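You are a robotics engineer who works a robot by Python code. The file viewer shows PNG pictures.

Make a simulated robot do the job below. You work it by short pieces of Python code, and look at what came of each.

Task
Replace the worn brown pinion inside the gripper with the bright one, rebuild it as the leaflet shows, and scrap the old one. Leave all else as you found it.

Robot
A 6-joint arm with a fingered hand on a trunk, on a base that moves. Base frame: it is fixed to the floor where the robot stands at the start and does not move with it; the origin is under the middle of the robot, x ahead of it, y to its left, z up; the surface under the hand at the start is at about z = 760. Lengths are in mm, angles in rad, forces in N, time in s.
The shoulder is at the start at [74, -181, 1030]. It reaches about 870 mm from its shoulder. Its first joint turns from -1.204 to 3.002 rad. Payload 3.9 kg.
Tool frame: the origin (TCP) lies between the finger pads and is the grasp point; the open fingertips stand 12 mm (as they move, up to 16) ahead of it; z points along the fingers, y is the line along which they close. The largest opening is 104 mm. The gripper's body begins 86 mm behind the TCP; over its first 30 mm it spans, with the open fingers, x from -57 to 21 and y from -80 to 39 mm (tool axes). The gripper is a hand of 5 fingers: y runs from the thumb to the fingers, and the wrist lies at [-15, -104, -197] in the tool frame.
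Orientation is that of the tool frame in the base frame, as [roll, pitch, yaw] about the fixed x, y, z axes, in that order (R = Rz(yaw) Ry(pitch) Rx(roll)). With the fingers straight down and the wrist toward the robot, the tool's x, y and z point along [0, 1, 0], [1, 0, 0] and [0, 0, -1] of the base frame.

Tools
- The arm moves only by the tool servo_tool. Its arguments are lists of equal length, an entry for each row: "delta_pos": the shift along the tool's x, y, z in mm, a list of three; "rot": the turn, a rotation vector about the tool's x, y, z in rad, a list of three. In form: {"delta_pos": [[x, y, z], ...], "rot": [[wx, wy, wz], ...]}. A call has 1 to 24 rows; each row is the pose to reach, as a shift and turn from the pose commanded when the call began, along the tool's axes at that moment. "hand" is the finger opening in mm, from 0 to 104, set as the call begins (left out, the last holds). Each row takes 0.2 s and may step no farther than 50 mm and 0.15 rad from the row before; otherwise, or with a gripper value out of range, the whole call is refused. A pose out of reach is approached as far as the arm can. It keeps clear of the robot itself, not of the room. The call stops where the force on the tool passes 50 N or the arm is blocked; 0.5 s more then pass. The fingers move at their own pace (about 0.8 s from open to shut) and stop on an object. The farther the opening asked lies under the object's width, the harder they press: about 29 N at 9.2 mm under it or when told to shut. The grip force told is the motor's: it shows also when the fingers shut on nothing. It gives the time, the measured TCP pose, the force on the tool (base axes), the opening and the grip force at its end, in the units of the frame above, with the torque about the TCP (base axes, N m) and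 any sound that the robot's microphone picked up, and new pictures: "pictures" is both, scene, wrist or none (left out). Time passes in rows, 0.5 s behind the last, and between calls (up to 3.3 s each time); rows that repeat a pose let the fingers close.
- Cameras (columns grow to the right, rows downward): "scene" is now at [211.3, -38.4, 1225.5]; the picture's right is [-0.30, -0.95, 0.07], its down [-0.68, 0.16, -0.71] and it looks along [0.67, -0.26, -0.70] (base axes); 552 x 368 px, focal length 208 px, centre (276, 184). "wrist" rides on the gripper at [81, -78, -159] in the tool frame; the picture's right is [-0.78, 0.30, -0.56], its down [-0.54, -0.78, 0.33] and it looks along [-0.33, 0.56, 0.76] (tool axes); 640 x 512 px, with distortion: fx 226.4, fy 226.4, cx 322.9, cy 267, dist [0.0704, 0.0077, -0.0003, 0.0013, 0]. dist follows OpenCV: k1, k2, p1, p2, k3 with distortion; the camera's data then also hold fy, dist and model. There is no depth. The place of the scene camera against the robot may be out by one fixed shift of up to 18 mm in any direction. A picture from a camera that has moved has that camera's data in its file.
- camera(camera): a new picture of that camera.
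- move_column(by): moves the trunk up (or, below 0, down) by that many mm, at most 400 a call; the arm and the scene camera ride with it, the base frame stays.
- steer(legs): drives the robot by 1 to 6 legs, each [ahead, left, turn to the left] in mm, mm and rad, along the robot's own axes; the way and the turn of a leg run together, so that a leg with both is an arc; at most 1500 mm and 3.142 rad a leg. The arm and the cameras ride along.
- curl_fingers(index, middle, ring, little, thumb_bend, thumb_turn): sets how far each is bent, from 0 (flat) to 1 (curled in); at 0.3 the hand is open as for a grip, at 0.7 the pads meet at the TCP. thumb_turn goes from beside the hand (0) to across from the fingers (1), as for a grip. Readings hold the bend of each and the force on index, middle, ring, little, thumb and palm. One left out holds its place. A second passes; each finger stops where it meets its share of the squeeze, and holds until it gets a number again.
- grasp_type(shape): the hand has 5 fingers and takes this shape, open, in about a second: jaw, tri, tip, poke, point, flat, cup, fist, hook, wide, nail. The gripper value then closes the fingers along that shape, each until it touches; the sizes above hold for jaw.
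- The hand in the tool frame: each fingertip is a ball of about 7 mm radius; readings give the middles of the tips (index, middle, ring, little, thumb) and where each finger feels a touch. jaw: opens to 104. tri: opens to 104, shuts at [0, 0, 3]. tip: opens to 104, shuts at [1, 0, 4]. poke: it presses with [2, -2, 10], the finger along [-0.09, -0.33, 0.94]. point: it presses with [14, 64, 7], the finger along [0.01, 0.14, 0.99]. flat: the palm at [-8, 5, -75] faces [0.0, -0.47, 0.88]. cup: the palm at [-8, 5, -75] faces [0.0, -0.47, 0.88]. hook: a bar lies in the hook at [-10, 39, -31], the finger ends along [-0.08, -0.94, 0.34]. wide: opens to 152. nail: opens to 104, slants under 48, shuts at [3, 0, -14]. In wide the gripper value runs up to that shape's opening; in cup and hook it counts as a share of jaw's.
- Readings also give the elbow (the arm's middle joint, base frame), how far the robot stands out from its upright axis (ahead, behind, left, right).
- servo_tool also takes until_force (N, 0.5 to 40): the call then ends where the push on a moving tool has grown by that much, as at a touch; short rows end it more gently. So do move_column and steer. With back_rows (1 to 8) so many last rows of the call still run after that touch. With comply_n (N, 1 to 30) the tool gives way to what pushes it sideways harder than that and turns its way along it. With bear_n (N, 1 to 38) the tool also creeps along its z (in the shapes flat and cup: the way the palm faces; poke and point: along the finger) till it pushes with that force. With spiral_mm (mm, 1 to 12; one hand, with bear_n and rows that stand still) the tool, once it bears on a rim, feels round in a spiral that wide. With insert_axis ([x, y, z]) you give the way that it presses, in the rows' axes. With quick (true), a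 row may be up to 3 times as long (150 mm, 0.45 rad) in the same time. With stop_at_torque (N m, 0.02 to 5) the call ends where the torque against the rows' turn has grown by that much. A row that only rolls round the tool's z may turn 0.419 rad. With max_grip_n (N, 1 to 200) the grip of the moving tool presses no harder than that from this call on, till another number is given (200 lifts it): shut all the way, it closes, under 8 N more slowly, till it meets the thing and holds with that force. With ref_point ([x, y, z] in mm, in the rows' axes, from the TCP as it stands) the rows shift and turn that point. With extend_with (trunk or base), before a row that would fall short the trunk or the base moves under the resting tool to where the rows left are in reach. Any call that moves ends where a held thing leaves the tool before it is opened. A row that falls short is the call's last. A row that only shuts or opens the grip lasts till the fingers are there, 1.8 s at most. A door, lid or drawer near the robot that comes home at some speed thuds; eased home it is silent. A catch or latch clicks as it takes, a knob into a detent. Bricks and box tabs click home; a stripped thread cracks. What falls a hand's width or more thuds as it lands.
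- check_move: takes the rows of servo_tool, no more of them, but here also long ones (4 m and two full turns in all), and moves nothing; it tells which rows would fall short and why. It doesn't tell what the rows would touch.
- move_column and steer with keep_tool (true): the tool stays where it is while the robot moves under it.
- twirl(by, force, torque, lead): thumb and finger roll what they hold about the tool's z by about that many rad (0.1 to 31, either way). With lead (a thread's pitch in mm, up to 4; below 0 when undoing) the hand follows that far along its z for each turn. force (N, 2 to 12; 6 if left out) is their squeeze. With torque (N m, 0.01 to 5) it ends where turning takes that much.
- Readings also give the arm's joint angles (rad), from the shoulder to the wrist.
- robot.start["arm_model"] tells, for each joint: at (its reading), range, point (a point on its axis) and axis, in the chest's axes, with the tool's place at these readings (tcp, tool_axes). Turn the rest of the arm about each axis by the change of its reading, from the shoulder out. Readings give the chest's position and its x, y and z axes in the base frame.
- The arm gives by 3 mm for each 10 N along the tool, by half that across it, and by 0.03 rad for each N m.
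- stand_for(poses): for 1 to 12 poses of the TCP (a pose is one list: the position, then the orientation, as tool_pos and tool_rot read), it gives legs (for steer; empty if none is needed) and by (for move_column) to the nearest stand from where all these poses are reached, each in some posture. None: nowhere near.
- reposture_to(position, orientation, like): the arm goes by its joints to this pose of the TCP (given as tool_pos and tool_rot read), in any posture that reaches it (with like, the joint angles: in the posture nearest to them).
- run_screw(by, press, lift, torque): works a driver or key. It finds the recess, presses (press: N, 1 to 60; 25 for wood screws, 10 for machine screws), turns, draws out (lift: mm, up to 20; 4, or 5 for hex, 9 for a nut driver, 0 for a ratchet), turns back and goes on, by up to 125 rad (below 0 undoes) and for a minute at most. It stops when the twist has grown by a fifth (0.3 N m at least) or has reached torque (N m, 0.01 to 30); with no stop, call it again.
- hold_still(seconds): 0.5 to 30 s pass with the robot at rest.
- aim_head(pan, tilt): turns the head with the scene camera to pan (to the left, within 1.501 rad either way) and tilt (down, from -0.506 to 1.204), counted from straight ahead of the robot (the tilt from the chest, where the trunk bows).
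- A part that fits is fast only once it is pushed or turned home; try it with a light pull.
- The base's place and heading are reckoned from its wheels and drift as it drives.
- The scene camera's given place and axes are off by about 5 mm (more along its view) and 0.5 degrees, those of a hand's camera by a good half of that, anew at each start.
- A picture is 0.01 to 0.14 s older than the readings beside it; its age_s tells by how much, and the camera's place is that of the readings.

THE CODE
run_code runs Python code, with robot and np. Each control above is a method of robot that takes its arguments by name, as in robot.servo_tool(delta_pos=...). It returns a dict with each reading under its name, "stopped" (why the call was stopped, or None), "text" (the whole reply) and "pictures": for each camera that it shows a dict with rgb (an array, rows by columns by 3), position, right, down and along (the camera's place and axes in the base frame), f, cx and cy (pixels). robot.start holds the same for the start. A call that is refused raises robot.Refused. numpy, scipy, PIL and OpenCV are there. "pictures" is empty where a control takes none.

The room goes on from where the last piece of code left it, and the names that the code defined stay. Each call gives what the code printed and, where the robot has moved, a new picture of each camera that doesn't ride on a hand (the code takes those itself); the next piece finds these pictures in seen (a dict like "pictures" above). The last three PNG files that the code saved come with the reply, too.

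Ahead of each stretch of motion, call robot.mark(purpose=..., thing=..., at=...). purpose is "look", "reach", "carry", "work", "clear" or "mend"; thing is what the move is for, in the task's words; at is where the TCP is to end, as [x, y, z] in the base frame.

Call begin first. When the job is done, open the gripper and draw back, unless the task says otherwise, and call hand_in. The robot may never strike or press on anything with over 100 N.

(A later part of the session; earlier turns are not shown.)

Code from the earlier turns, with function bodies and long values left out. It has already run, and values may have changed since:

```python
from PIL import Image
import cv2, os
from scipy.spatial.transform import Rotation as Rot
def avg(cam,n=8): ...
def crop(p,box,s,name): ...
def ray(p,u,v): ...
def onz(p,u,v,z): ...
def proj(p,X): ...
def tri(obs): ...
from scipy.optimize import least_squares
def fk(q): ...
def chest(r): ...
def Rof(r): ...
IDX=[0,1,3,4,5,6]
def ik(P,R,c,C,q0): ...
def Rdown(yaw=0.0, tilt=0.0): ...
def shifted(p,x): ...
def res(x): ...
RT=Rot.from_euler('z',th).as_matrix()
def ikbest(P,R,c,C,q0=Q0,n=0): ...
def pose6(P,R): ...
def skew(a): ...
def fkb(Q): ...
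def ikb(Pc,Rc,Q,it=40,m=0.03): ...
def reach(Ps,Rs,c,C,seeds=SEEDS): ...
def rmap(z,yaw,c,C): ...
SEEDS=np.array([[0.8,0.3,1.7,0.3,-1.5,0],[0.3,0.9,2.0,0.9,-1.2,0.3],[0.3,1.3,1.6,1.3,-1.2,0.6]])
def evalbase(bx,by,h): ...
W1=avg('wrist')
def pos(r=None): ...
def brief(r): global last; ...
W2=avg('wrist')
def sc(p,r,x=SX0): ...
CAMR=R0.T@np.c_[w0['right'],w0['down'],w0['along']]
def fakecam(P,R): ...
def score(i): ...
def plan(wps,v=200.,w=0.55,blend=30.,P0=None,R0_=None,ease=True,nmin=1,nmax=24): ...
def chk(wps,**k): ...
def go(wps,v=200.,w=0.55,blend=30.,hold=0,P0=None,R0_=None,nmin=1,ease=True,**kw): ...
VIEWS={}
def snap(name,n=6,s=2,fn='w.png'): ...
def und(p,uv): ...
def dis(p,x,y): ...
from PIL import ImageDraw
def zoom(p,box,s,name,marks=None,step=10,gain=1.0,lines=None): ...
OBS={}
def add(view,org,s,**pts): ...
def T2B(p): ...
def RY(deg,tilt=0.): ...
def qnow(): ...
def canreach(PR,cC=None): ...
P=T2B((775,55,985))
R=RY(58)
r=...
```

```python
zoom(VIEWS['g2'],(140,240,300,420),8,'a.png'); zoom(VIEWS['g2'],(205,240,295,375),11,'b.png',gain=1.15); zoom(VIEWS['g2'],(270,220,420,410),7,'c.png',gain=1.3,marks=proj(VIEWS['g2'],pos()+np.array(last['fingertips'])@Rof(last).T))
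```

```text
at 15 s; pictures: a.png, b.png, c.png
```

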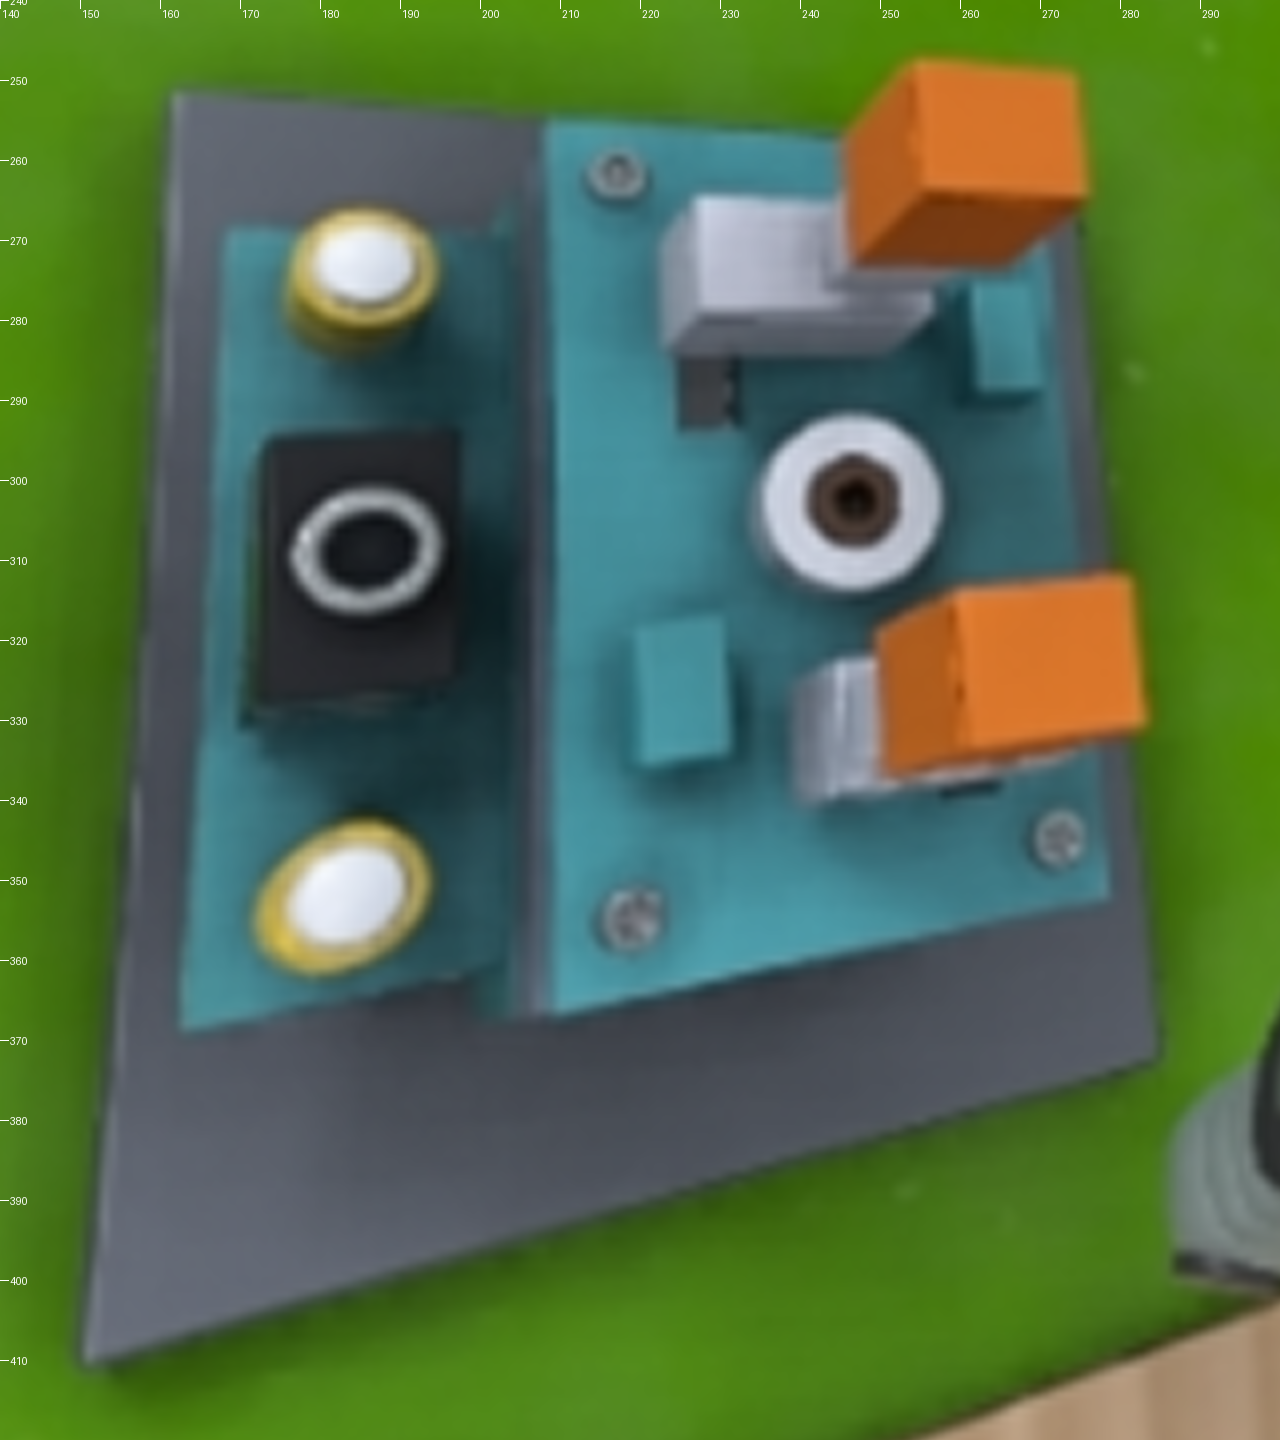

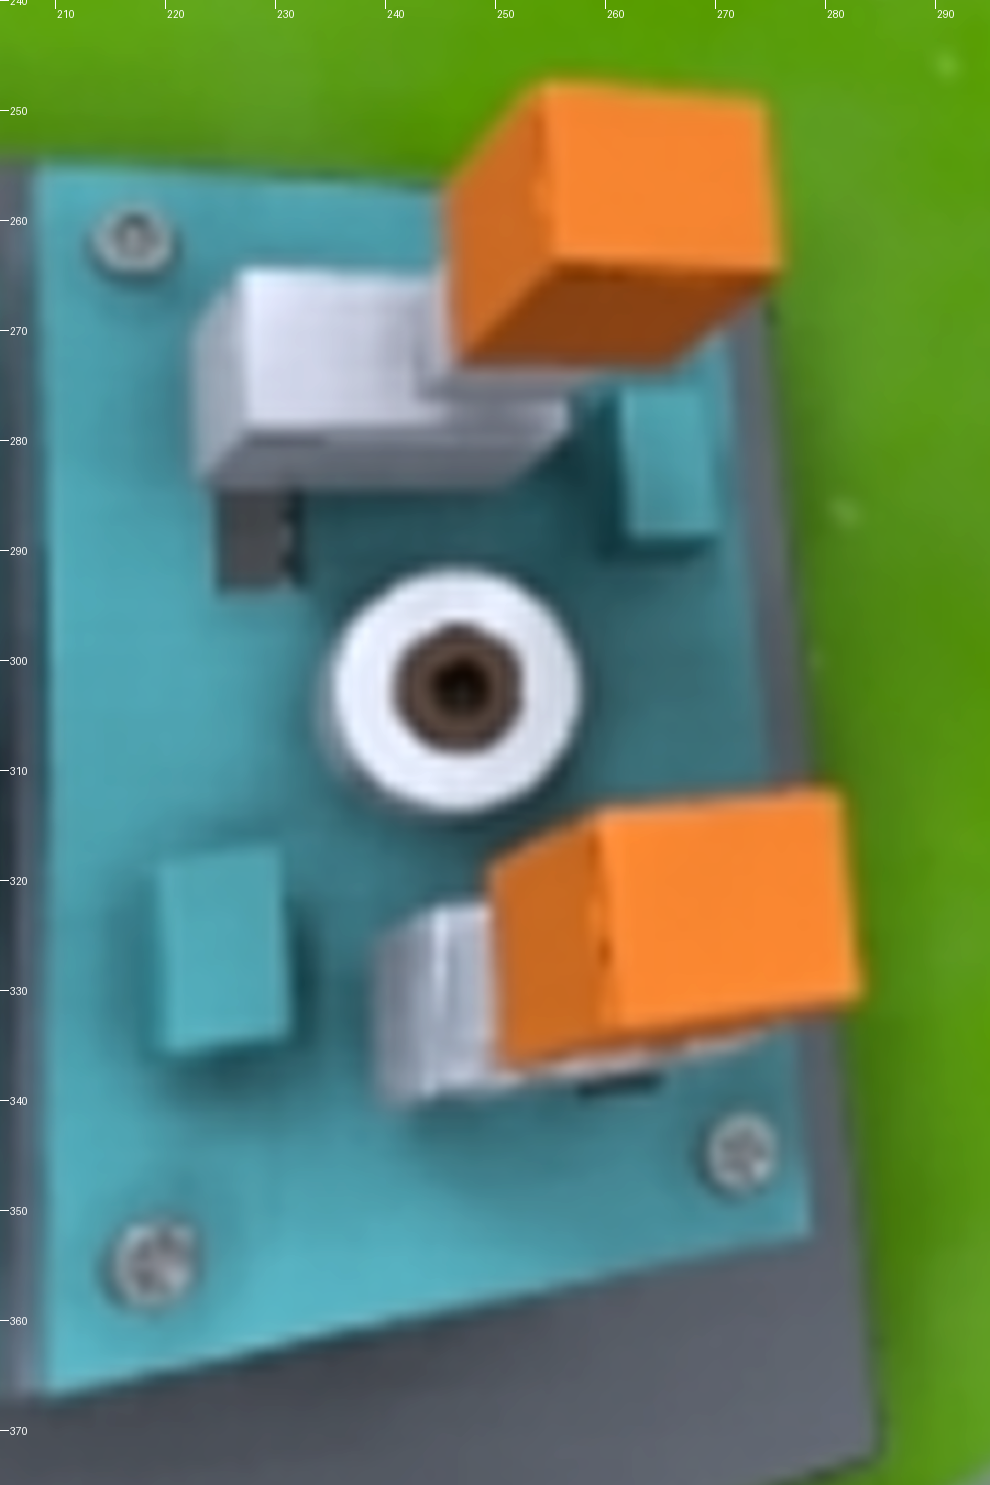

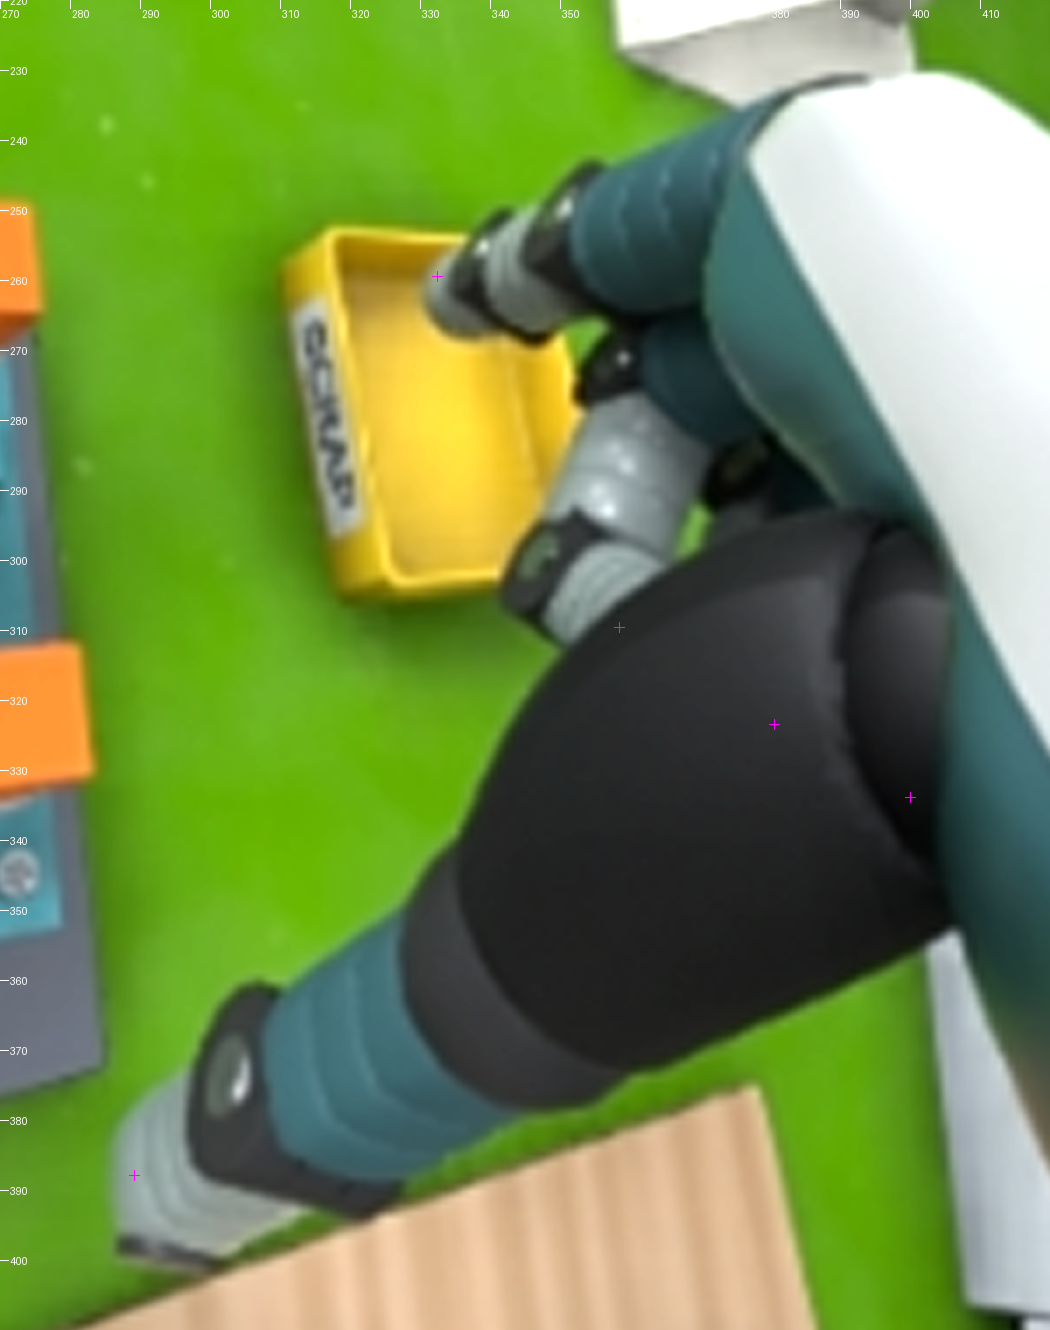

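```python
add('g2',(140,240),8,jigNL=(175,92),jigNR=(84,1363),jigFR=(1162,1057),shelfNR=(180,1033),shelfNL=(226,228),lampR=(345,893),lampL=(365,265),lens=(367,549))
add('g2',(205,240),11,covNL=(36,163),covNR=(46,1397),covFR=(812,1237),scNL=(134,238),scNR=(156,1262),scFR=(742,1150),hub=(459,688),
    padR_FL=(841,788),padR_FR=(863,997),padR_NR=(620,1033),padR_NL=(599,810),padL_NL=(539,78),padL_FL=(766,97),padL_FR=(783,269),padL_NR=(556,261),
    tabN_NL=(158,864),tabN_FL=(280,846),tabN_FR=(290,1034),tabN_NR=(167,1057),fiL_NL=(240,267),fiL_NR=(247,430),fiL_FR=(571,424),tabF_NR=(629,540),tabF_FR=(717,534))
add('g1',(0,260),6,padL_FL=(241,170),padL_FR=(388,262),padL_NR=(154,382),tabF_FR=(568,318),tabF_NR=(491,360),fiL_FR=(348,352))
P=T2B((752,46,968)); R=RY(0)
robot.mark(purpose="reach",thing="right gripper finger",at=P.round().tolist())
r=go([(P,R)],hand=50); print(r['fingertips'],r['bend'])
snap('g3',n=10,fn='a.png'); zoom(VIEWS['g3'],(150,240,350,440),6,'b.png',marks=proj(VIEWS['g3'],pos()+np.array(last['fingertips'])@Rof(last).T))
```

```text
stopped: None | tool_pos: [746.6, -111.7, 968.4] | tool_rot: [-3.137, -0.001, 1.356] | force: [0.4, 0.3, -0.1] | moment: [0.03, 0.03, -0.03] | grip_width: 48.8 | grasp_force: 0.0 | finger forces: [0.0, 0.1, 0.0, 0.0, 0.0, 0.0]
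   extra: {"joints allow a turn about the tool's z of": [1.222, -1.222]}
[[0.1, 31.4, 4.6], [-9.5, -4.2, -46.9], [-25.3, -7.0, -55.1], [-36.0, -8.2, -62.0], [-0.4, -32.5, 2.8]] [0.5, 0.93, 0.95, 0.96, 0.52, 1.0]
at 17 s; pictures: scene, a.png, b.png
```

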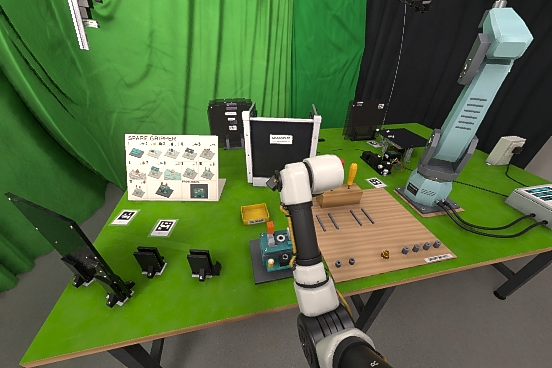

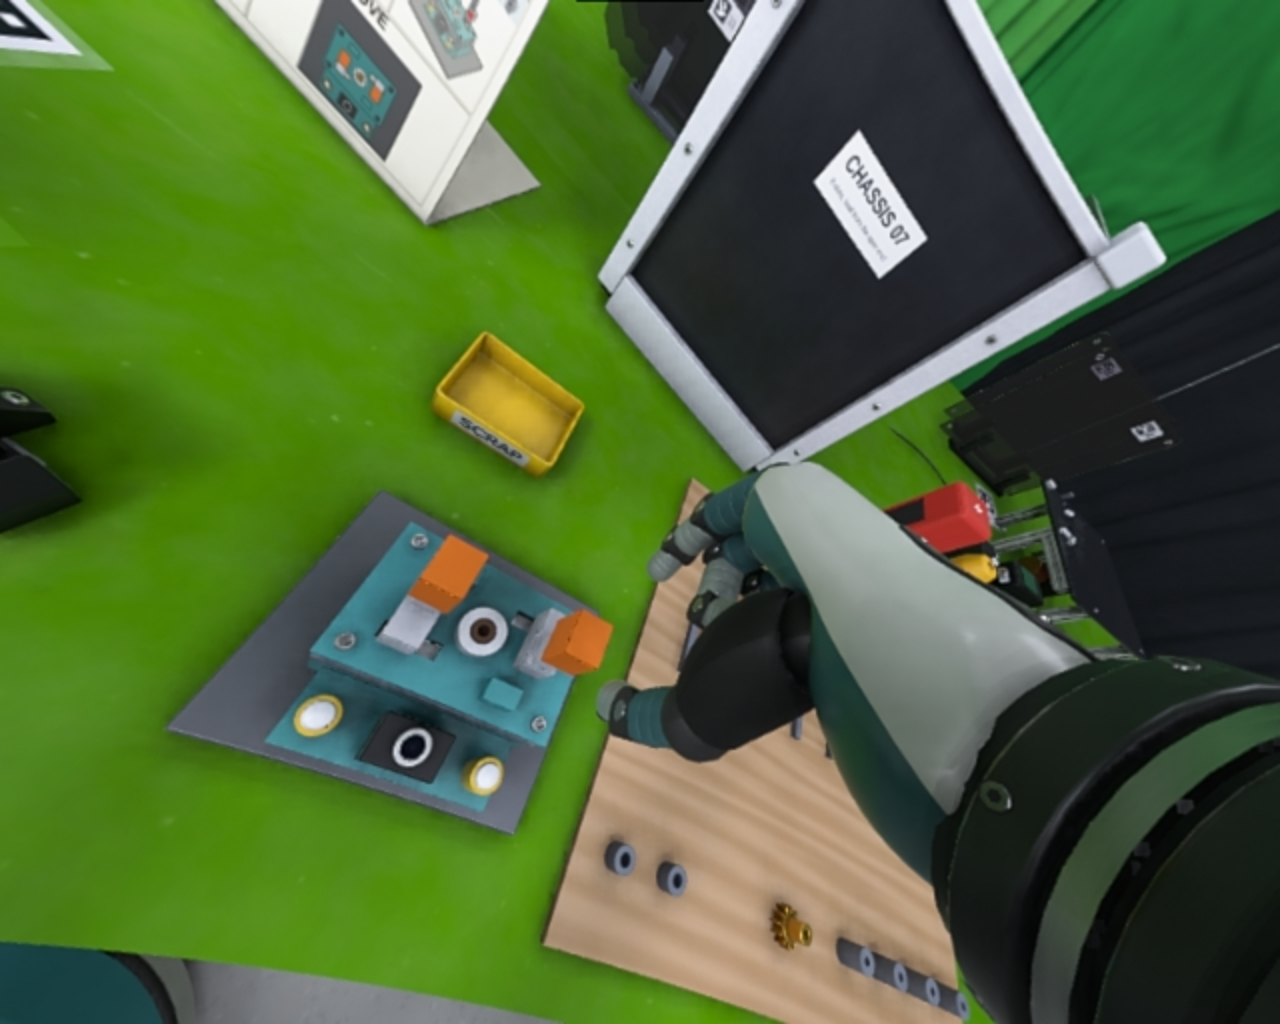

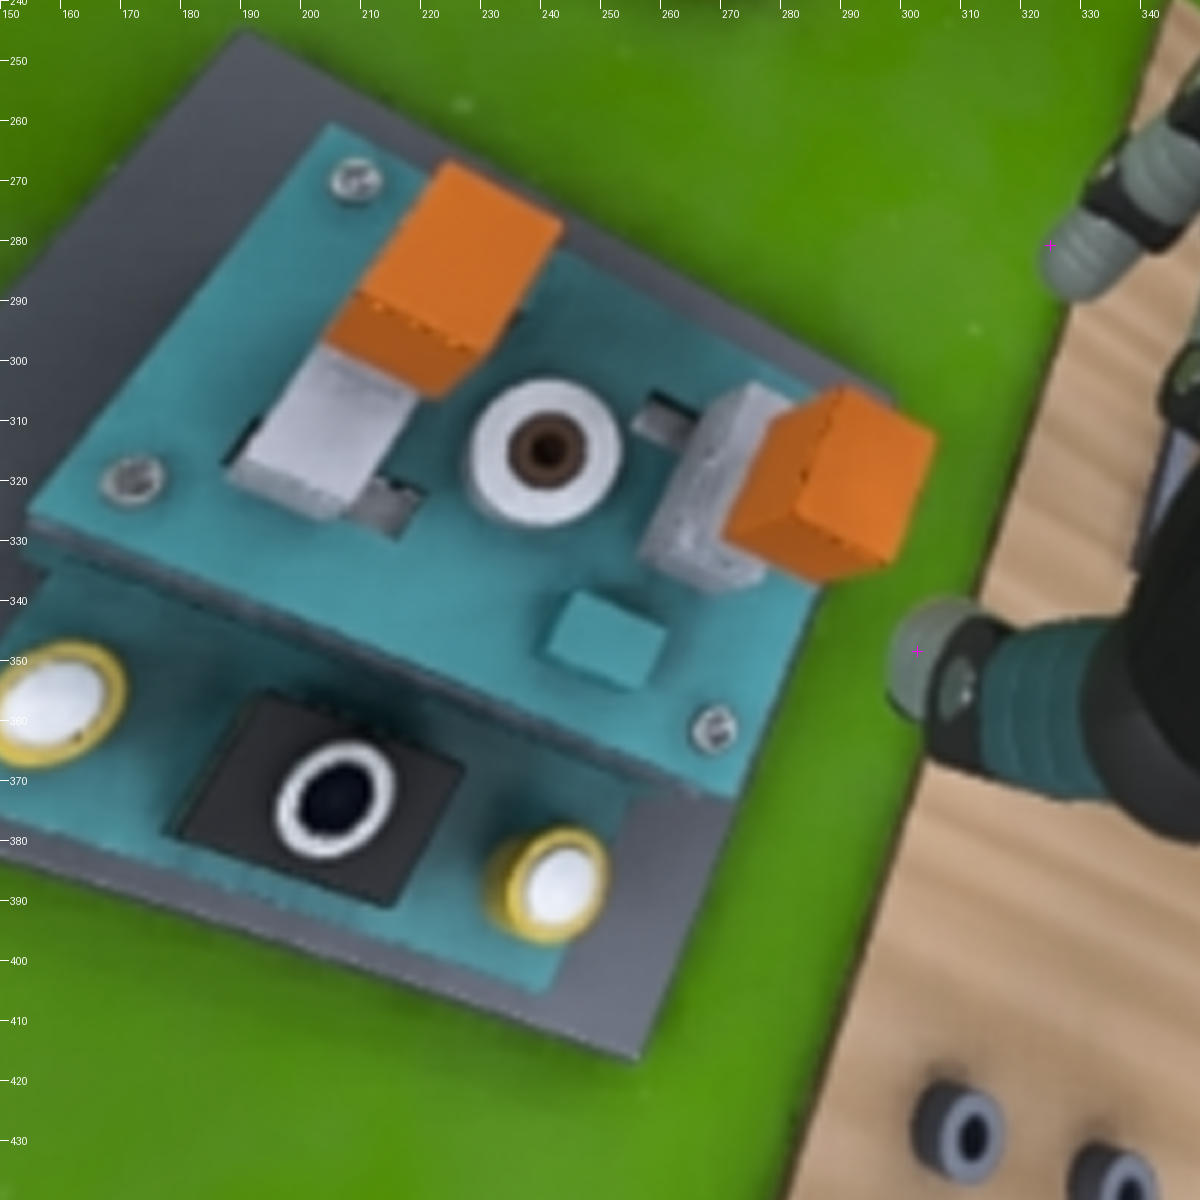

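```python
add('g3',(150,240),6,jigFL=(245,27),jigNR=(641,1060),covFL=(332,123),covNL=(25,513),covNR=(735,799),scFL=(355,179),scNL=(132,480),scNR=(714,728),hub=(547,451),
    padL_FL=(447,158),padL_FR=(565,226),padL_NR=(480,356),padL_NL=(359,289),padR_FL=(847,384),padR_FR=(938,436),padR_NR=(889,562),padR_NL=(792,511),
    tabN_FL=(578,589),tabN_FR=(668,632),tabN_NR=(637,692),tabN_NL=(543,648),shelfNR=(546,994),lampR=(559,886),lampL=(52,703),lens=(335,798),
    fiL_NL=(241,457),fiL_NR=(349,504),fiR_FL=(753,381),ring1=(972,1137))
def mosaic(items,fn,r=12,s=8,cols=7):
    ims=[]
    for lab,p,(u,v) in items:
        u0,v0=int(round(u))-r,int(round(v))-r
        M=np.float32([[s,0,-u0*s],[0,s,-v0*s]]); a=cv2.warpAffine(p['rgb'],M,(2*r*s,2*r*s),flags=cv2.INTER_CUBIC)
        im=Image.fromarray(a); d=ImageDraw.Draw(im); X,Y=(u-u0)*s,(v-v0)*s
        d.line([(X-4,Y),(X+4,Y)],fill='magenta'); d.line([(X,Y-4),(X,Y+4)],fill='magenta'); d.text((2,2),lab,fill='yellow'); ims.append(im)
    n=len(ims); W=2*r*s+8; out=Image.new('RGB',(cols*W,-(-n//cols)*W))
    for i,im in enumerate(ims): out.paste(im,((i%cols)*W,(i//cols)*W))
    out.save(fn)
zoom(VIEWS['g3'],(260,400,500,512),6,'a.png'); zoom(W1,(100,310,410,500),5,'b.png'); zoom(W2,(55,320,350,500),5,'c.png')
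```

```text
at 17 s; pictures: a.png, b.png, c.png
```

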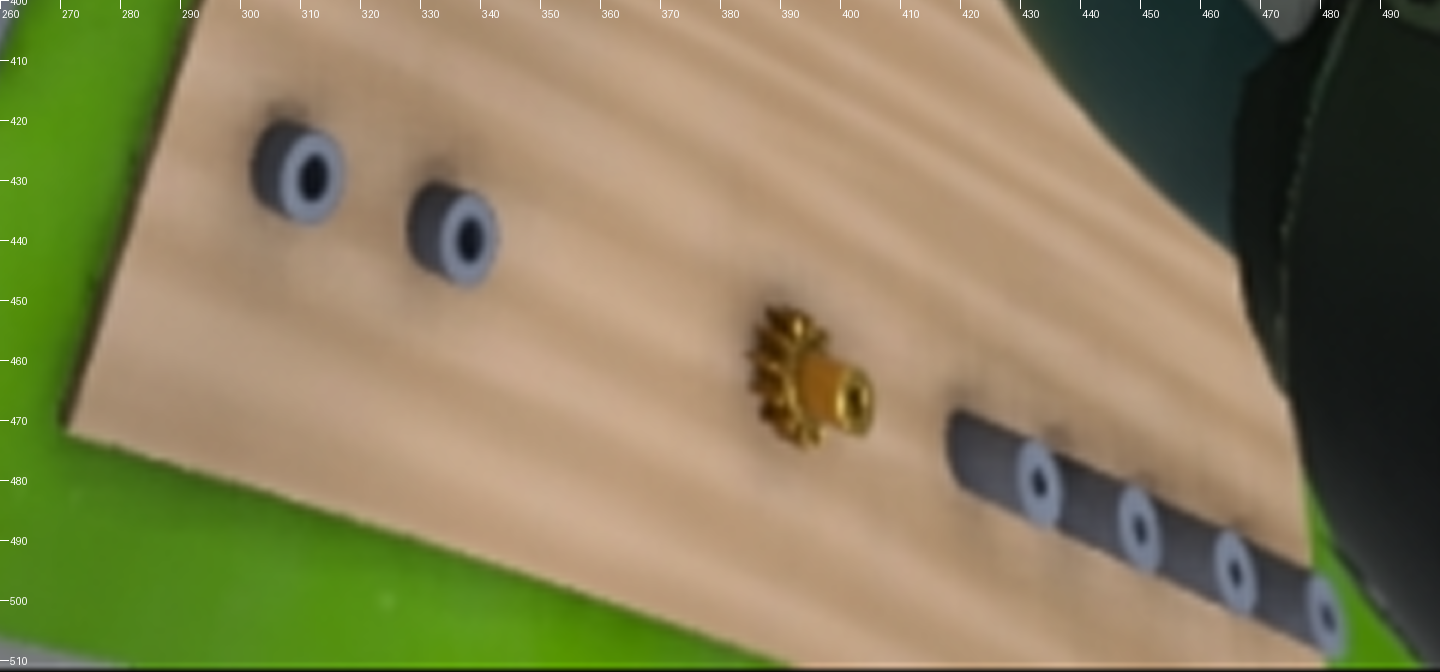

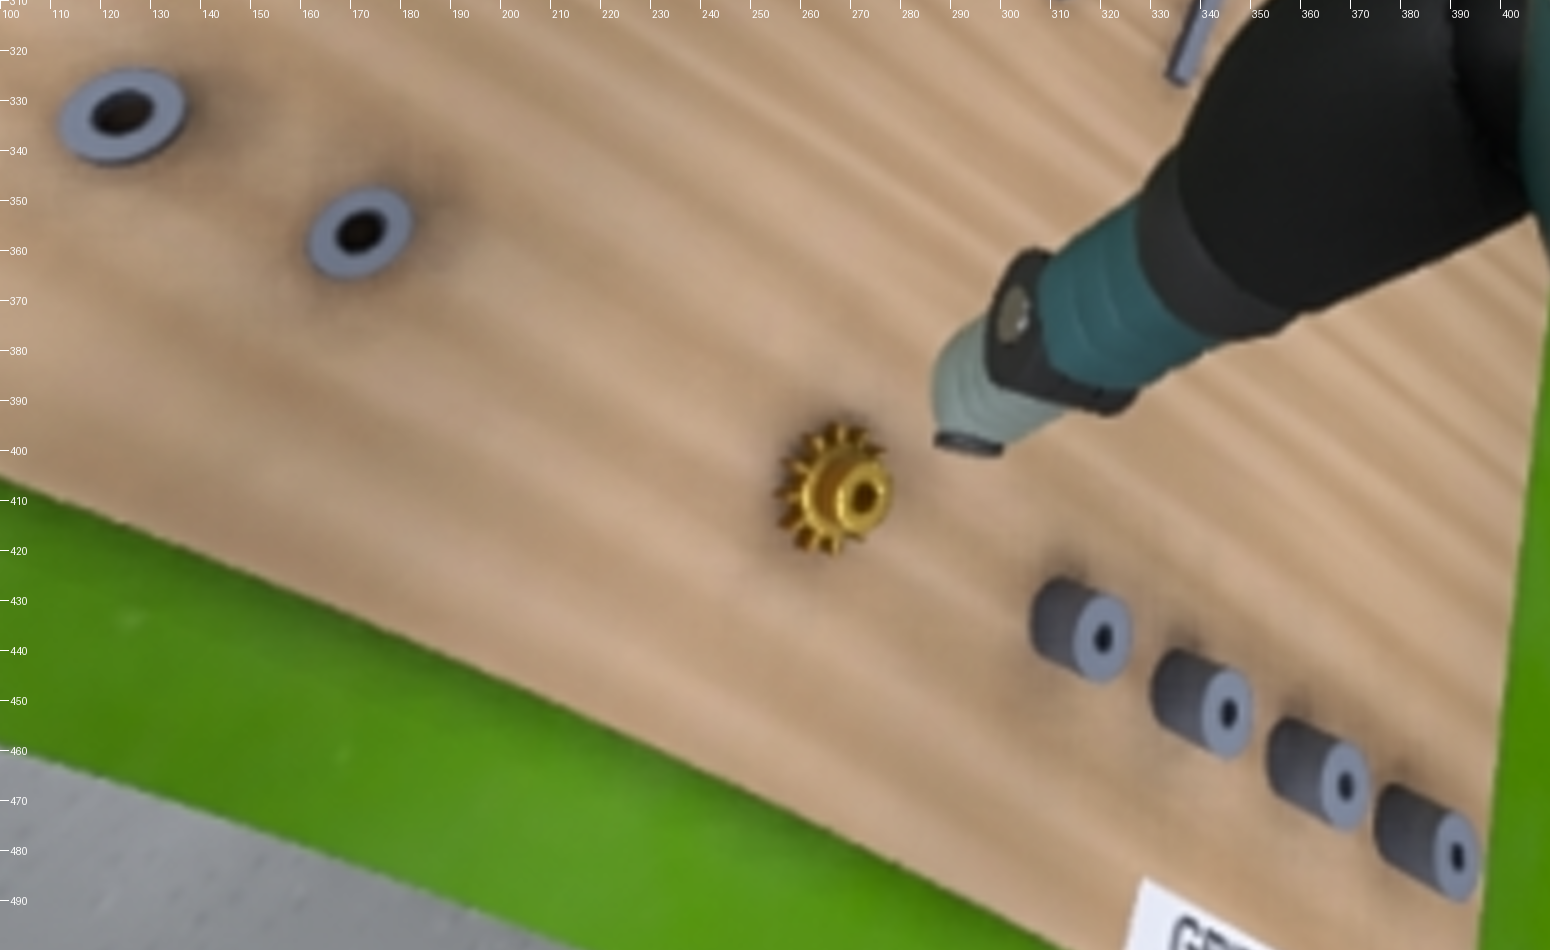

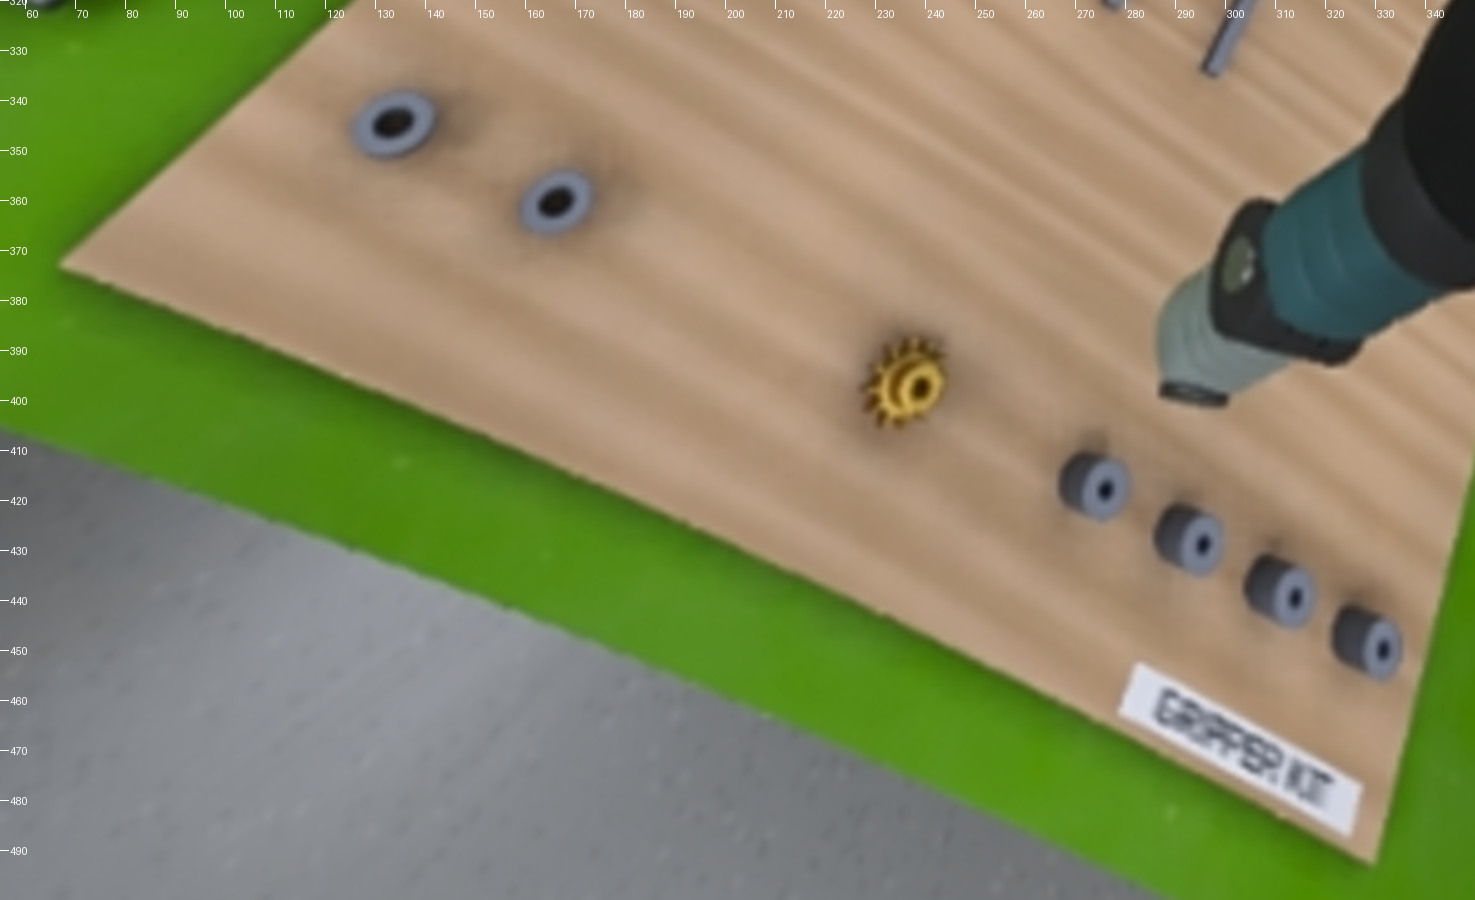

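```python
add('g3',(260,400),6,ring1=(312,178),ring2=(469,239),newp=(854,400),h1=(1039,483),h2=(1140,529),h3=(1235,572),h4=(1326,615),brdNL=(67,433))
add('W1',(100,310),5,ring1=(122,112),ring2=(361,232),newp=(864,497),h1=(1103,638),h2=(1229,713),h3=(1346,787),h4=(1457,856),labA=(1145,876))
add('W2',(55,320),5,ring1=(393,123),ring2=(556,202),newp=(921,388),h1=(1106,489),h2=(1204,544),h3=(1295,598),h4=(1383,650),brdNL=(58,264),labA=(1138,661))
o2=(-.25,-.25)
add('W1',o2,2,brdNL=(32,751),brdFL=(552,318),drvtop=(828,277),riv1=(872,67),riv2=(755,213),riv3=(681,302))
add('W2',o2,2,brdFL=(506,400),drvtop=(683,406),lab1=(588,47),lab2=(659,158),lab3=(636,199),lab4=(568,98),riv1=(717,258),riv2=(654,333),rivL1=(466,65),rivL2=(447,168),leafBR=(225,112))
add('g1',o2,2,brdFL=(547,573),lab1=(690,335),lab2=(737,418),lab3=(708,438),lab4=(662,358),rivL1=(571,311),rivL2=(525,365),rivL0=(631,240),leafBR=(331,304),leafTR=(553,117))
add('g2',o2,2,brdFL=(757,752),brdNL=(148,995),leafBR=(720,454),leafTR=(991,384),leafTL=(913,147),leafBL=(707,247),rivL0=(1045,483),rivL1=(924,522))
add('g3',o2,2,lab1=(860,130),lab2=(928,238),lab3=(880,278),lab4=(814,182),rivL1=(688,149),rivL2=(629,243),riv1=(991,340),riv2=(876,407),leafBR=(426,220),drvtop=(978,509),brdFL=(694,479))
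add('leaf',o2,2,leafBR=(30,738),leafTR=(579,628),leafTL=(517,236),leafBL=(37,75),rivL0=(623,797),rivL1=(497,827),rivL2=(363,861))
def camc(p,x):
    M=np.c_[p['right'],p['down'],p['along']]; Rt=M@CAMR.T; q=dict(p)
    q['position']=np.array(p['position'])+Rt@x[:3]; M2=Rt@Rot.from_rotvec(x[3:6]).as_matrix()@CAMR
    q['right'],q['down'],q['along']=M2.T; return q
def BA(views,verbose=True,extra=None):
    names=[n for n,o in OBS.items() if len([k for k in o if k in views])>1]
    X0=np.array([tri([(VIEWS[k],*uv) for k,uv in OBS[n].items() if k in views])[0] for n in names])
    ob={k:([i for i,n in enumerate(names) if k in OBS[n]],np.array([OBS[n][k] for n in names if k in OBS[n]])) for k in views}
    def f(z):
        x=z[:6]; X=z[6:].reshape(-1,3); out=[x[:3]/4*0.3,x[3:]/0.006*0.3]
        for k,(ii,uv) in ob.items(): out.append((proj(camc(VIEWS[k],x),X[ii])-uv).ravel())
        return np.concatenate(out)
    s=least_squares(f,np.r_[np.zeros(6),X0.ravel()],loss='soft_l1',f_scale=0.4,x_scale=np.r_[1,1,1,.003,.003,.003,np.ones(X0.size)])
    x=s.x[:6]; X=s.x[6:].reshape(-1,3); cov=np.linalg.inv(s.jac.T@s.jac)*0.3**2
    print('handeye',x[:3].round(2),x[3:].round(4),'sd',np.sqrt(np.diag(cov))[:6].round(4))
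    for k,(ii,uv) in ob.items():
        e=proj(camc(VIEWS[k],x),X[ii])-uv; print(k,len(ii),'mean',e.mean(0).round(2),'rms',np.sqrt((e**2).mean()).round(2),[(names[i],a.round(1).tolist()) for i,a in zip(ii,e) if np.abs(a).max()>0.8])
    return x,dict(zip(names,X))
HE,PTS=BA(['W1','W2','g1','g2','g3','leaf'])
for n,X in PTS.items(): print(n,(RT.T@X).round(1))
g3c=camc(VIEWS['g3'],HE); print(proj(g3c,pos()+np.array(last['fingertips'])@Rof(last).T)[[0,4]], (150+1078/6,240+263/6),(150+945/6,240+660/6))
```

```text
handeye [ 7.83 -2.75 -1.28] [-0.0067 -0.0054  0.0032] sd [0.2609 0.2075 0.3214 0.0006 0.0007 0.0004]
W1 18 mean [-0.46 -0.06] rms 0.46 [('covFR', [-0.9, 0.0]), ('jigNR', [-1.9, 0.1])]
W2 42 mean [0.29 0.13] rms 0.42 [('covFR', [0.8, 0.3]), ('scFR', [0.9, 0.5]), ('fiR_FR', [1.4, 0.6]), ('brdNL', [1.6, 0.2]), ('riv2', [1.0, 0.2])]
g1 40 mean [-0.11 -0.36] rms 0.53 [('scFR', [0.0, -0.9]), ('padR_FL', [-0.9, -0.8]), ('padR_NR', [0.2, -0.9]), ('padR_NL', [-1.6, -1.2]), ('tabN_NL', [-0.5, -0.9]), ('lampR', [-1.1, -0.5]), ('padL_FL', [-0.1, -1.6]), ('padL_FR', [-0.2, -1.6]), ('rivL0', [1.0, -0.0])]
g2 38 mean [-0.2   0.15] rms 0.53 [('tabF_FR', [0.3, 1.2]), ('rivL1', [-1.2, 0.2]), ('leafBR', [-1.9, 0.5]), ('rivL0', [-1.6, -0.0]), ('leafTR', [-2.6, 0.4]), ('leafBL', [-0.9, -0.1])]
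g3 47 mean [0.08 0.04] rms 0.33 [('brdNL', [0.1, -1.2]), ('leafBR', [-1.3, 0.1])]
leaf 7 mean [0.12 0.06] rms 0.2 []
covFL [790.4 154.3 850.9]
covFR [791.3  24.1 851.2]
covNR [710.9  23.8 851.2]
scFL [781.8 144.8 852.1]
scFR [782.9  34.7 852.9]
scNR [719.9  34.3 854.7]
hub [750.3  89.3 861.6]
jigFR [836.7  -9.4 769. ]
jigNR [667.8 -10.4 770. ]
jigFL [833.6 187.7 773.2]
padR_FL [761.8  63.9 930.5]
padR_FR [761.9  45.4 930.2]
padR_NR [739.6  45.3 928.9]
padR_NL [739.6  63.9 929.4]
tabN_FL [730.   72.9 863.6]
tabN_FR [730.3  53.7 863.6]
tabN_NR [719.1  53.5 862.2]
tabN_NL [719.2  72.7 861.8]
tabF_FL [781.  123.8 864.8]
tabF_NL [771.3 125.5 860.2]
shelfNR [673.2  31.  815.6]
fiR_FL [775.8  63.5 876.1]
fiR_FR [776.3  45.1 876.5]
lampR [688.6  44.4 838.4]
lampL [688.4 134.7 836. ]
lens [688.7  89.6 844.6]
covNL [709.8 154.3 851.9]
scNL [719.3 144.8 854.3]
padL_NL [739.  134.1 929.9]
padL_FL [762.  134.3 929.3]
padL_FR [761.8 115.3 929.4]
padL_NR [739.6 115.7 926.8]
fiL_NL [724.7 133.6 876.2]
fiL_NR [725.4 115.9 873.7]
fiL_FR [759.3 115.3 878. ]
tabF_NR [770.  104.7 865.8]
tabF_FR [780.  103.6 868.4]
ring1 [676.1 -94.8 781.4]
ring2 [ 676.2 -144.9  781.9]
newp [ 676.7 -274.6  793.5]
h1 [ 676.8 -353.3  792.8]
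h2 [ 677.1 -398.   793.4]
h3 [ 677.  -442.7  793.3]
h4 [ 677.3 -486.9  793.8]
brdNL [621.5 -61.  763.3]
labA [ 641.  -400.   774.9]
brdFL [1048.5  -59.7  768.8]
drvtop [ 990.1 -202.   993.6]
riv1 [1120.3 -145.8 1039.5]
riv2 [1119. -146.  940.]
lab1 [1184.6   44.  1039.9]
lab2 [1159.6  -51.7 1040. ]
lab3 [1159.4  -52.1 1000.2]
lab4 [1183.8   45.  1000.2]
rivL1 [1202.3  146.2  937.8]
rivL2 [1204.   146.5  836.7]
leafBR [1105.2  308.2  760.9]
rivL0 [1202.7  146.1 1039.1]
leafTR [1250.4  277.2 1022.7]
leafTL [1350.9  700.1 1025. ]
leafBL [1181.2  709.6  771.1]
[[329.5771331  283.51700801]
 [309.43901659 349.90457558]] (329.66666666666663, 283.8333333333333) (307.5, 350.0)
at 17 s; pictures: none, as the robot has not moved
```

```python
def camc(p,x,d=None):
    M=np.c_[p['right'],p['down'],p['along']]; Rt=M@CAMR.T; q=dict(p)
    q['position']=np.array(p['position'])+Rt@x[:3]; M2=Rt@Rot.from_rotvec(x[3:6]).as_matrix()@CAMR
    if d is not None:
        q['position']=q['position']+d[:3]; M2=Rot.from_rotvec(d[3:6]).as_matrix()@M2
    q['right'],q['down'],q['along']=M2.T
    if len(x)>6:
        q['f']=p['f']*(1+x[6]); q['fy']=p['fy']*(1+x[6]); q['cx']=p['cx']+x[7]; q['cy']=p['cy']+x[8]; q['dist']=np.array(p['dist'])+[x[9],0,0,0,0]
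    return q
TIPOBS=[('g3',0,(329.67,283.8))]
def BA(views,sp=0.001,sr=1e-6,si=(1e-6,1e-4,1e-4,1e-6),show=True,loose={}):
    names=[n for n,o in OBS.items() if len([k for k in o if k in views])>1]
    X0=np.array([tri([(camc(VIEWS[k],HE),*uv) for k,uv in OBS[n].items() if k in views])[0] for n in names])
    ob={k:([i for i,n in enumerate(names) if k in OBS[n]],np.array([OBS[n][k] for n in names if k in OBS[n]])) for k in views}
    nv=len(views); sg=np.r_[5,5,5,.007,.007,.007,si,np.concatenate([loose.get(k,[sp]*3+[sr]*3) for k in views])]; m=len(sg)
    def un(z): y=z[:m]*sg; return y[:10],y[10:].reshape(nv,6),z[m:].reshape(-1,3)
    def f(z):
        x,D,X=un(z); out=[z[:m]*0.3]
        for j,k in enumerate(views):
            ii,uv=ob[k]; e=(proj(camc(VIEWS[k],x,D[j]),X[ii])-uv).ravel(); out.append(np.sign(e)*np.sqrt(2*0.16*(np.sqrt(1+e*e/0.16)-1)))
        for k,i,uv in TIPOBS:
            P,R=VIEWS[k]['tool']; out.append(0.5*(proj(camc(VIEWS[k],x),P+R@np.array(VIEWS[k]['tips'][i]))[0]-uv))
        return np.concatenate(out)
    s=least_squares(f,np.r_[np.zeros(m),X0.ravel()],method='lm')
    x,D,X=un(s.x); cov=np.linalg.inv(s.jac.T@s.jac)*0.3**2
    print('cost',round(s.cost,2),'handeye',x.round(4).tolist(),'\n  sd',(np.sqrt(np.diag(cov))[:10]*sg[:10]).round(4).tolist())
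    if show:
      for j,k in enumerate(views):
        ii,uv=ob[k]; e=proj(camc(VIEWS[k],x,D[j]),X[ii])-uv; print(' ',k,len(ii),'rms',np.sqrt((e**2).mean()).round(2),D[j,:3].round(1),(D[j,3:]*1e3).round(1),[(names[i],a.round(1).tolist()) for i,a in zip(ii,e) if np.abs(a).max()>0.8])
    return x,dict(zip(names,X)),dict(zip(views,D))
vs=['W1','W2','g1','g2','g3','leaf']
A=BA(vs,si=(0.01,2,2,0.01))
B=BA(vs,sp=0.5,sr=0.002)
C_=BA(vs,sp=0.5,sr=0.002,si=(0.01,2,2,0.01))
for n in ['covFL','covFR','covNR','covNL','scFL','scFR','scNR','scNL','hub','padR_NR','h1','h4','drvtop','brdNL','brdFL']: print(n,*[(RT.T@Z[1][n]).round(1) for Z in (A,B,C_)])
for k in ['g1','g2','g3','leaf']:
    P,R=VIEWS[k]['tool']; p=VIEWS[k]; print(k,(R.T@(p['position']-P)).round(2),Rot.from_matrix(R.T@np.c_[p['right'],p['down'],p['along']]@CAMR.T).as_rotvec().round(4))
```

```text
cost 17.45 handeye [10.1332, -2.7833, -2.7575, -0.0079, -0.0038, 0.0022, 0.0064, -1.4429, -1.798, 0.002] 
  sd [0.2741, 0.2451, 0.5488, 0.0006, 0.0005, 0.0004, 0.0011, 0.2795, 0.2256, 0.0009]
  W1 18 rms 0.19 [-0.  0. -0.] [0. 0. 0.] []
  W2 42 rms 0.3 [-0. -0. -0.] [-0.  0. -0.] [('rivL1', [1.1, -0.2]), ('rivL2', [1.2, -0.2])]
  g1 40 rms 0.45 [0. 0. 0.] [ 0. -0.  0.] [('padR_NL', [-1.4, -0.9]), ('padL_FL', [0.0, -1.3]), ('padL_FR', [-0.1, -1.4]), ('leafBR', [-1.2, 0.1]), ('rivL0', [1.1, -0.3])]
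  g2 38 rms 0.57 [-0. -0. -0.] [-0.  0.  0.] [('jigNR', [0.2, 1.0]), ('brdFL', [-0.2, 1.4]), ('leafBR', [-2.7, 0.0]), ('leafTR', [-1.9, 0.1]), ('leafBL', [-2.2, -0.1])]
  g3 47 rms 0.32 [-0. -0.  0.] [-0.  0.  0.] [('leafBR', [-1.9, 0.1])]
  leaf 7 rms 0.35 [-0. -0. -0.] [-0.  0. -0.] []
cost 7.41 handeye [6.3547, -2.1442, -1.3909, -0.0034, -0.0007, -0.0017, -0.0, 0.0, -0.0, -0.0] 
  sd [0.5352, 0.5785, 0.9498, 0.002, 0.0017, 0.0016, 0.0, 0.0001, 0.0001, 0.0]
  W1 18 rms 0.08 [0.1 0.3 0.2] [ 1.6 -0.4  1.6] []
  W2 42 rms 0.17 [ 0.1 -0.6 -0.2] [-1.3 -1.4  0.4] []
  g1 40 rms 0.27 [0.2 0.8 0.3] [-0.2 -0.9 -2.7] [('padR_NL', [-1.0, -0.3])]
  g2 38 rms 0.22 [ 0.   0.  -0.4] [0.2 0.7 0.5] []
  g3 47 rms 0.18 [-0.6 -0.2  0.4] [-0.4  0.8  1.1] []
  leaf 7 rms 0.32 [ 0.1 -0.2 -0.2] [ 0.3  0.6 -1.5] [('leafTR', [1.0, -0.1])]
cost 7.25 handeye [6.3723, -1.5993, -1.1686, -0.0038, -0.0009, -0.0012, -0.0012, 0.0468, -0.4489, -0.0016] 
  sd [0.626, 0.6653, 1.3036, 0.002, 0.0017, 0.0018, 0.0024, 0.4018, 0.3205, 0.0016]
  W1 18 rms 0.08 [-0.   0.2  0.1] [1.5 0.  1.1] []
  W2 42 rms 0.17 [ 0.1 -0.5 -0.2] [-1.7 -1.4 -0.1] []
  g1 40 rms 0.27 [0.2 0.8 0.4] [-0.4 -1.1 -2.6] [('padR_NL', [-1.1, -0.4])]
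  g2 38 rms 0.22 [ 0.1 -0.1 -0.4] [0.3 1.  1.2] []
  g3 47 rms 0.17 [-0.5 -0.3  0.3] [-0.2  0.7  1.3] []
  leaf 7 rms 0.33 [ 0.1 -0.2 -0.1] [ 0.5  0.2 -1.4] [('leafTR', [1.0, -0.2])]
covFL [790.2 154.2 852.5] [789.1 154.5 852.6] [789.1 154.5 852.6]
covFR [791.1  23.9 852.9] [790.2  24.7 852.4] [790.3  24.5 852.2]
covNR [711.1  23.9 851.7] [710.4  23.8 851.1] [710.5  23.8 851. ]
covNL [710.2 154.6 851.4] [708.7 153.8 852.1] [708.9 153.8 851.8]
scFL [781.6 144.8 853.8] [780.5 145.  854.2] [780.6 145.  854.2]
scFR [782.4  34.4 855.3] [781.4  35.1 854.7] [781.5  34.9 854.6]
scNR [720.2  34.4 855.2] [719.4  34.4 854.6] [719.5  34.3 854.4]
scNL [719.7 145.1 854. ] [718.2 144.4 854.5] [718.4 144.3 854.3]
hub [750.4  89.3 862.7] [749.6  89.5 861.5] [749.7  89.4 861.4]
padR_NR [739.6  45.6 929.7] [739.3  45.1 929.1] [739.5  45.1 928.9]
h1 [ 677.8 -355.2  791. ] [ 678.1 -353.6  790.9] [ 677.6 -354.   790.6]
h4 [ 678.5 -490.   791.2] [ 679.4 -488.   790.9] [ 678.7 -488.7  790.6]
drvtop [ 990.  -202.8  993.9] [ 991.4 -200.8  992. ] [ 991.3 -201.4  991.9]
brdNL [621.8 -60.5 764.6] [621.  -60.7 765.9] [620.9 -60.8 765.6]
brdFL [1048.3  -62.   769.4] [1046.6  -57.2  768.7] [1046.7  -57.9  768.1]
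g1 [  80.56  -79.04 -157.9 ] [-0.0016 -0.001  -0.0011]
g2 [  80.28  -76.12 -160.48] [-0.0036 -0.0019  0.0032]
g3 [  79.28  -76.74 -159.07] [-0.0043  0.0003  0.0028]
leaf [  81.27  -77.6  -158.93] [-0.0029 -0.0024  0.0009]
at 17 s; pictures: none, as the robot has not moved
```

```python
r=robot.camera(camera='wrist'); print(r.keys()); print(r['text'])
print(r['pictures']['wrist']['position'],VIEWS['g3']['position'],last['tool_pos'])
W1['tool']=(np.array([682.9,-366.7,938.2]),Rot.from_euler('xyz',[-3.141,-0.002,1.468]).as_matrix())
for k in vs:
    P,R=VIEWS[k]['tool']; p=VIEWS[k]; M=np.c_[p['right'],p['down'],p['along']]; Rt=M@CAMR.T
    print(k,(R.T@(p['position']-P)).round(2),Rot.from_matrix(R.T@Rt).as_rotvec().round(4), (Rt.T@(p['position']-P)).round(2))
keep=dict(VIEWS)
for k in vs:
    q=dict(VIEWS[k]); q.update(fakecam(*q['tool'])); VIEWS[k]=q
B2=BA(vs,sp=0.5,sr=0.002)
VIEWS.update(keep)
```

```text
dict_keys(['stopped', 'text', 'taken', 'pictures'])
taken
[ 689.2  -18.2 1127.9] [ 689.2  -18.2 1127.9] [746.6, -111.7, 968.4]
W1 [  79.82  -77.26 -159.49] [-0.     -0.0003  0.0024] [  79.59  -77.45 -159.53]
W2 [  79.51  -78.56 -160.19] [-0.      0.002   0.0008] [  79.78  -78.64 -160.03]
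g1 [  80.56  -79.04 -157.9 ] [-0.0016 -0.001  -0.0011] [  80.48  -78.72 -158.12]
g2 [  80.28  -76.12 -160.48] [-0.0036 -0.0019  0.0032] [  79.74  -75.81 -160.91]
g3 [  79.28  -76.74 -159.07] [-0.0043  0.0003  0.0028] [  79.12  -76.29 -159.36]
leaf [  81.27  -77.6  -158.93] [-0.0029 -0.0024  0.0009] [  80.83  -77.21 -159.35]
cost 8.02 handeye [4.3739, -2.0671, -1.4182, -0.004, 0.0006, -0.0027, -0.0, 0.0, -0.0, 0.0] 
  sd [0.5368, 0.5798, 0.953, 0.002, 0.0017, 0.0016, 0.0, 0.0001, 0.0001, 0.0]
  W1 18 rms 0.09 [0.5 0.3 0.1] [1.2 1.1 0.9] []
  W2 42 rms 0.18 [-0.4 -0.8  0.3] [0.2 0.3 1.2] []
  g1 40 rms 0.29 [-0.5  0.9 -0.9] [-0.8  1.1 -0.2] [('jigNR', [0.8, -0.3]), ('padR_FL', [-0.8, -0.0]), ('padR_NL', [-1.3, -0.2])]
  g2 38 rms 0.22 [0.3 0.4 0.6] [ 1.5 -2.2 -0.8] []
  g3 47 rms 0.18 [-0.1 -0.7  0.2] [-1.3 -0.8 -0. ] []
  leaf 7 rms 0.31 [ 0.3 -0.1 -0.3] [ 1.6  0.4 -0.5] [('leafTR', [0.9, -0.1])]
at 17 s; pictures: none, as the robot has not moved
```

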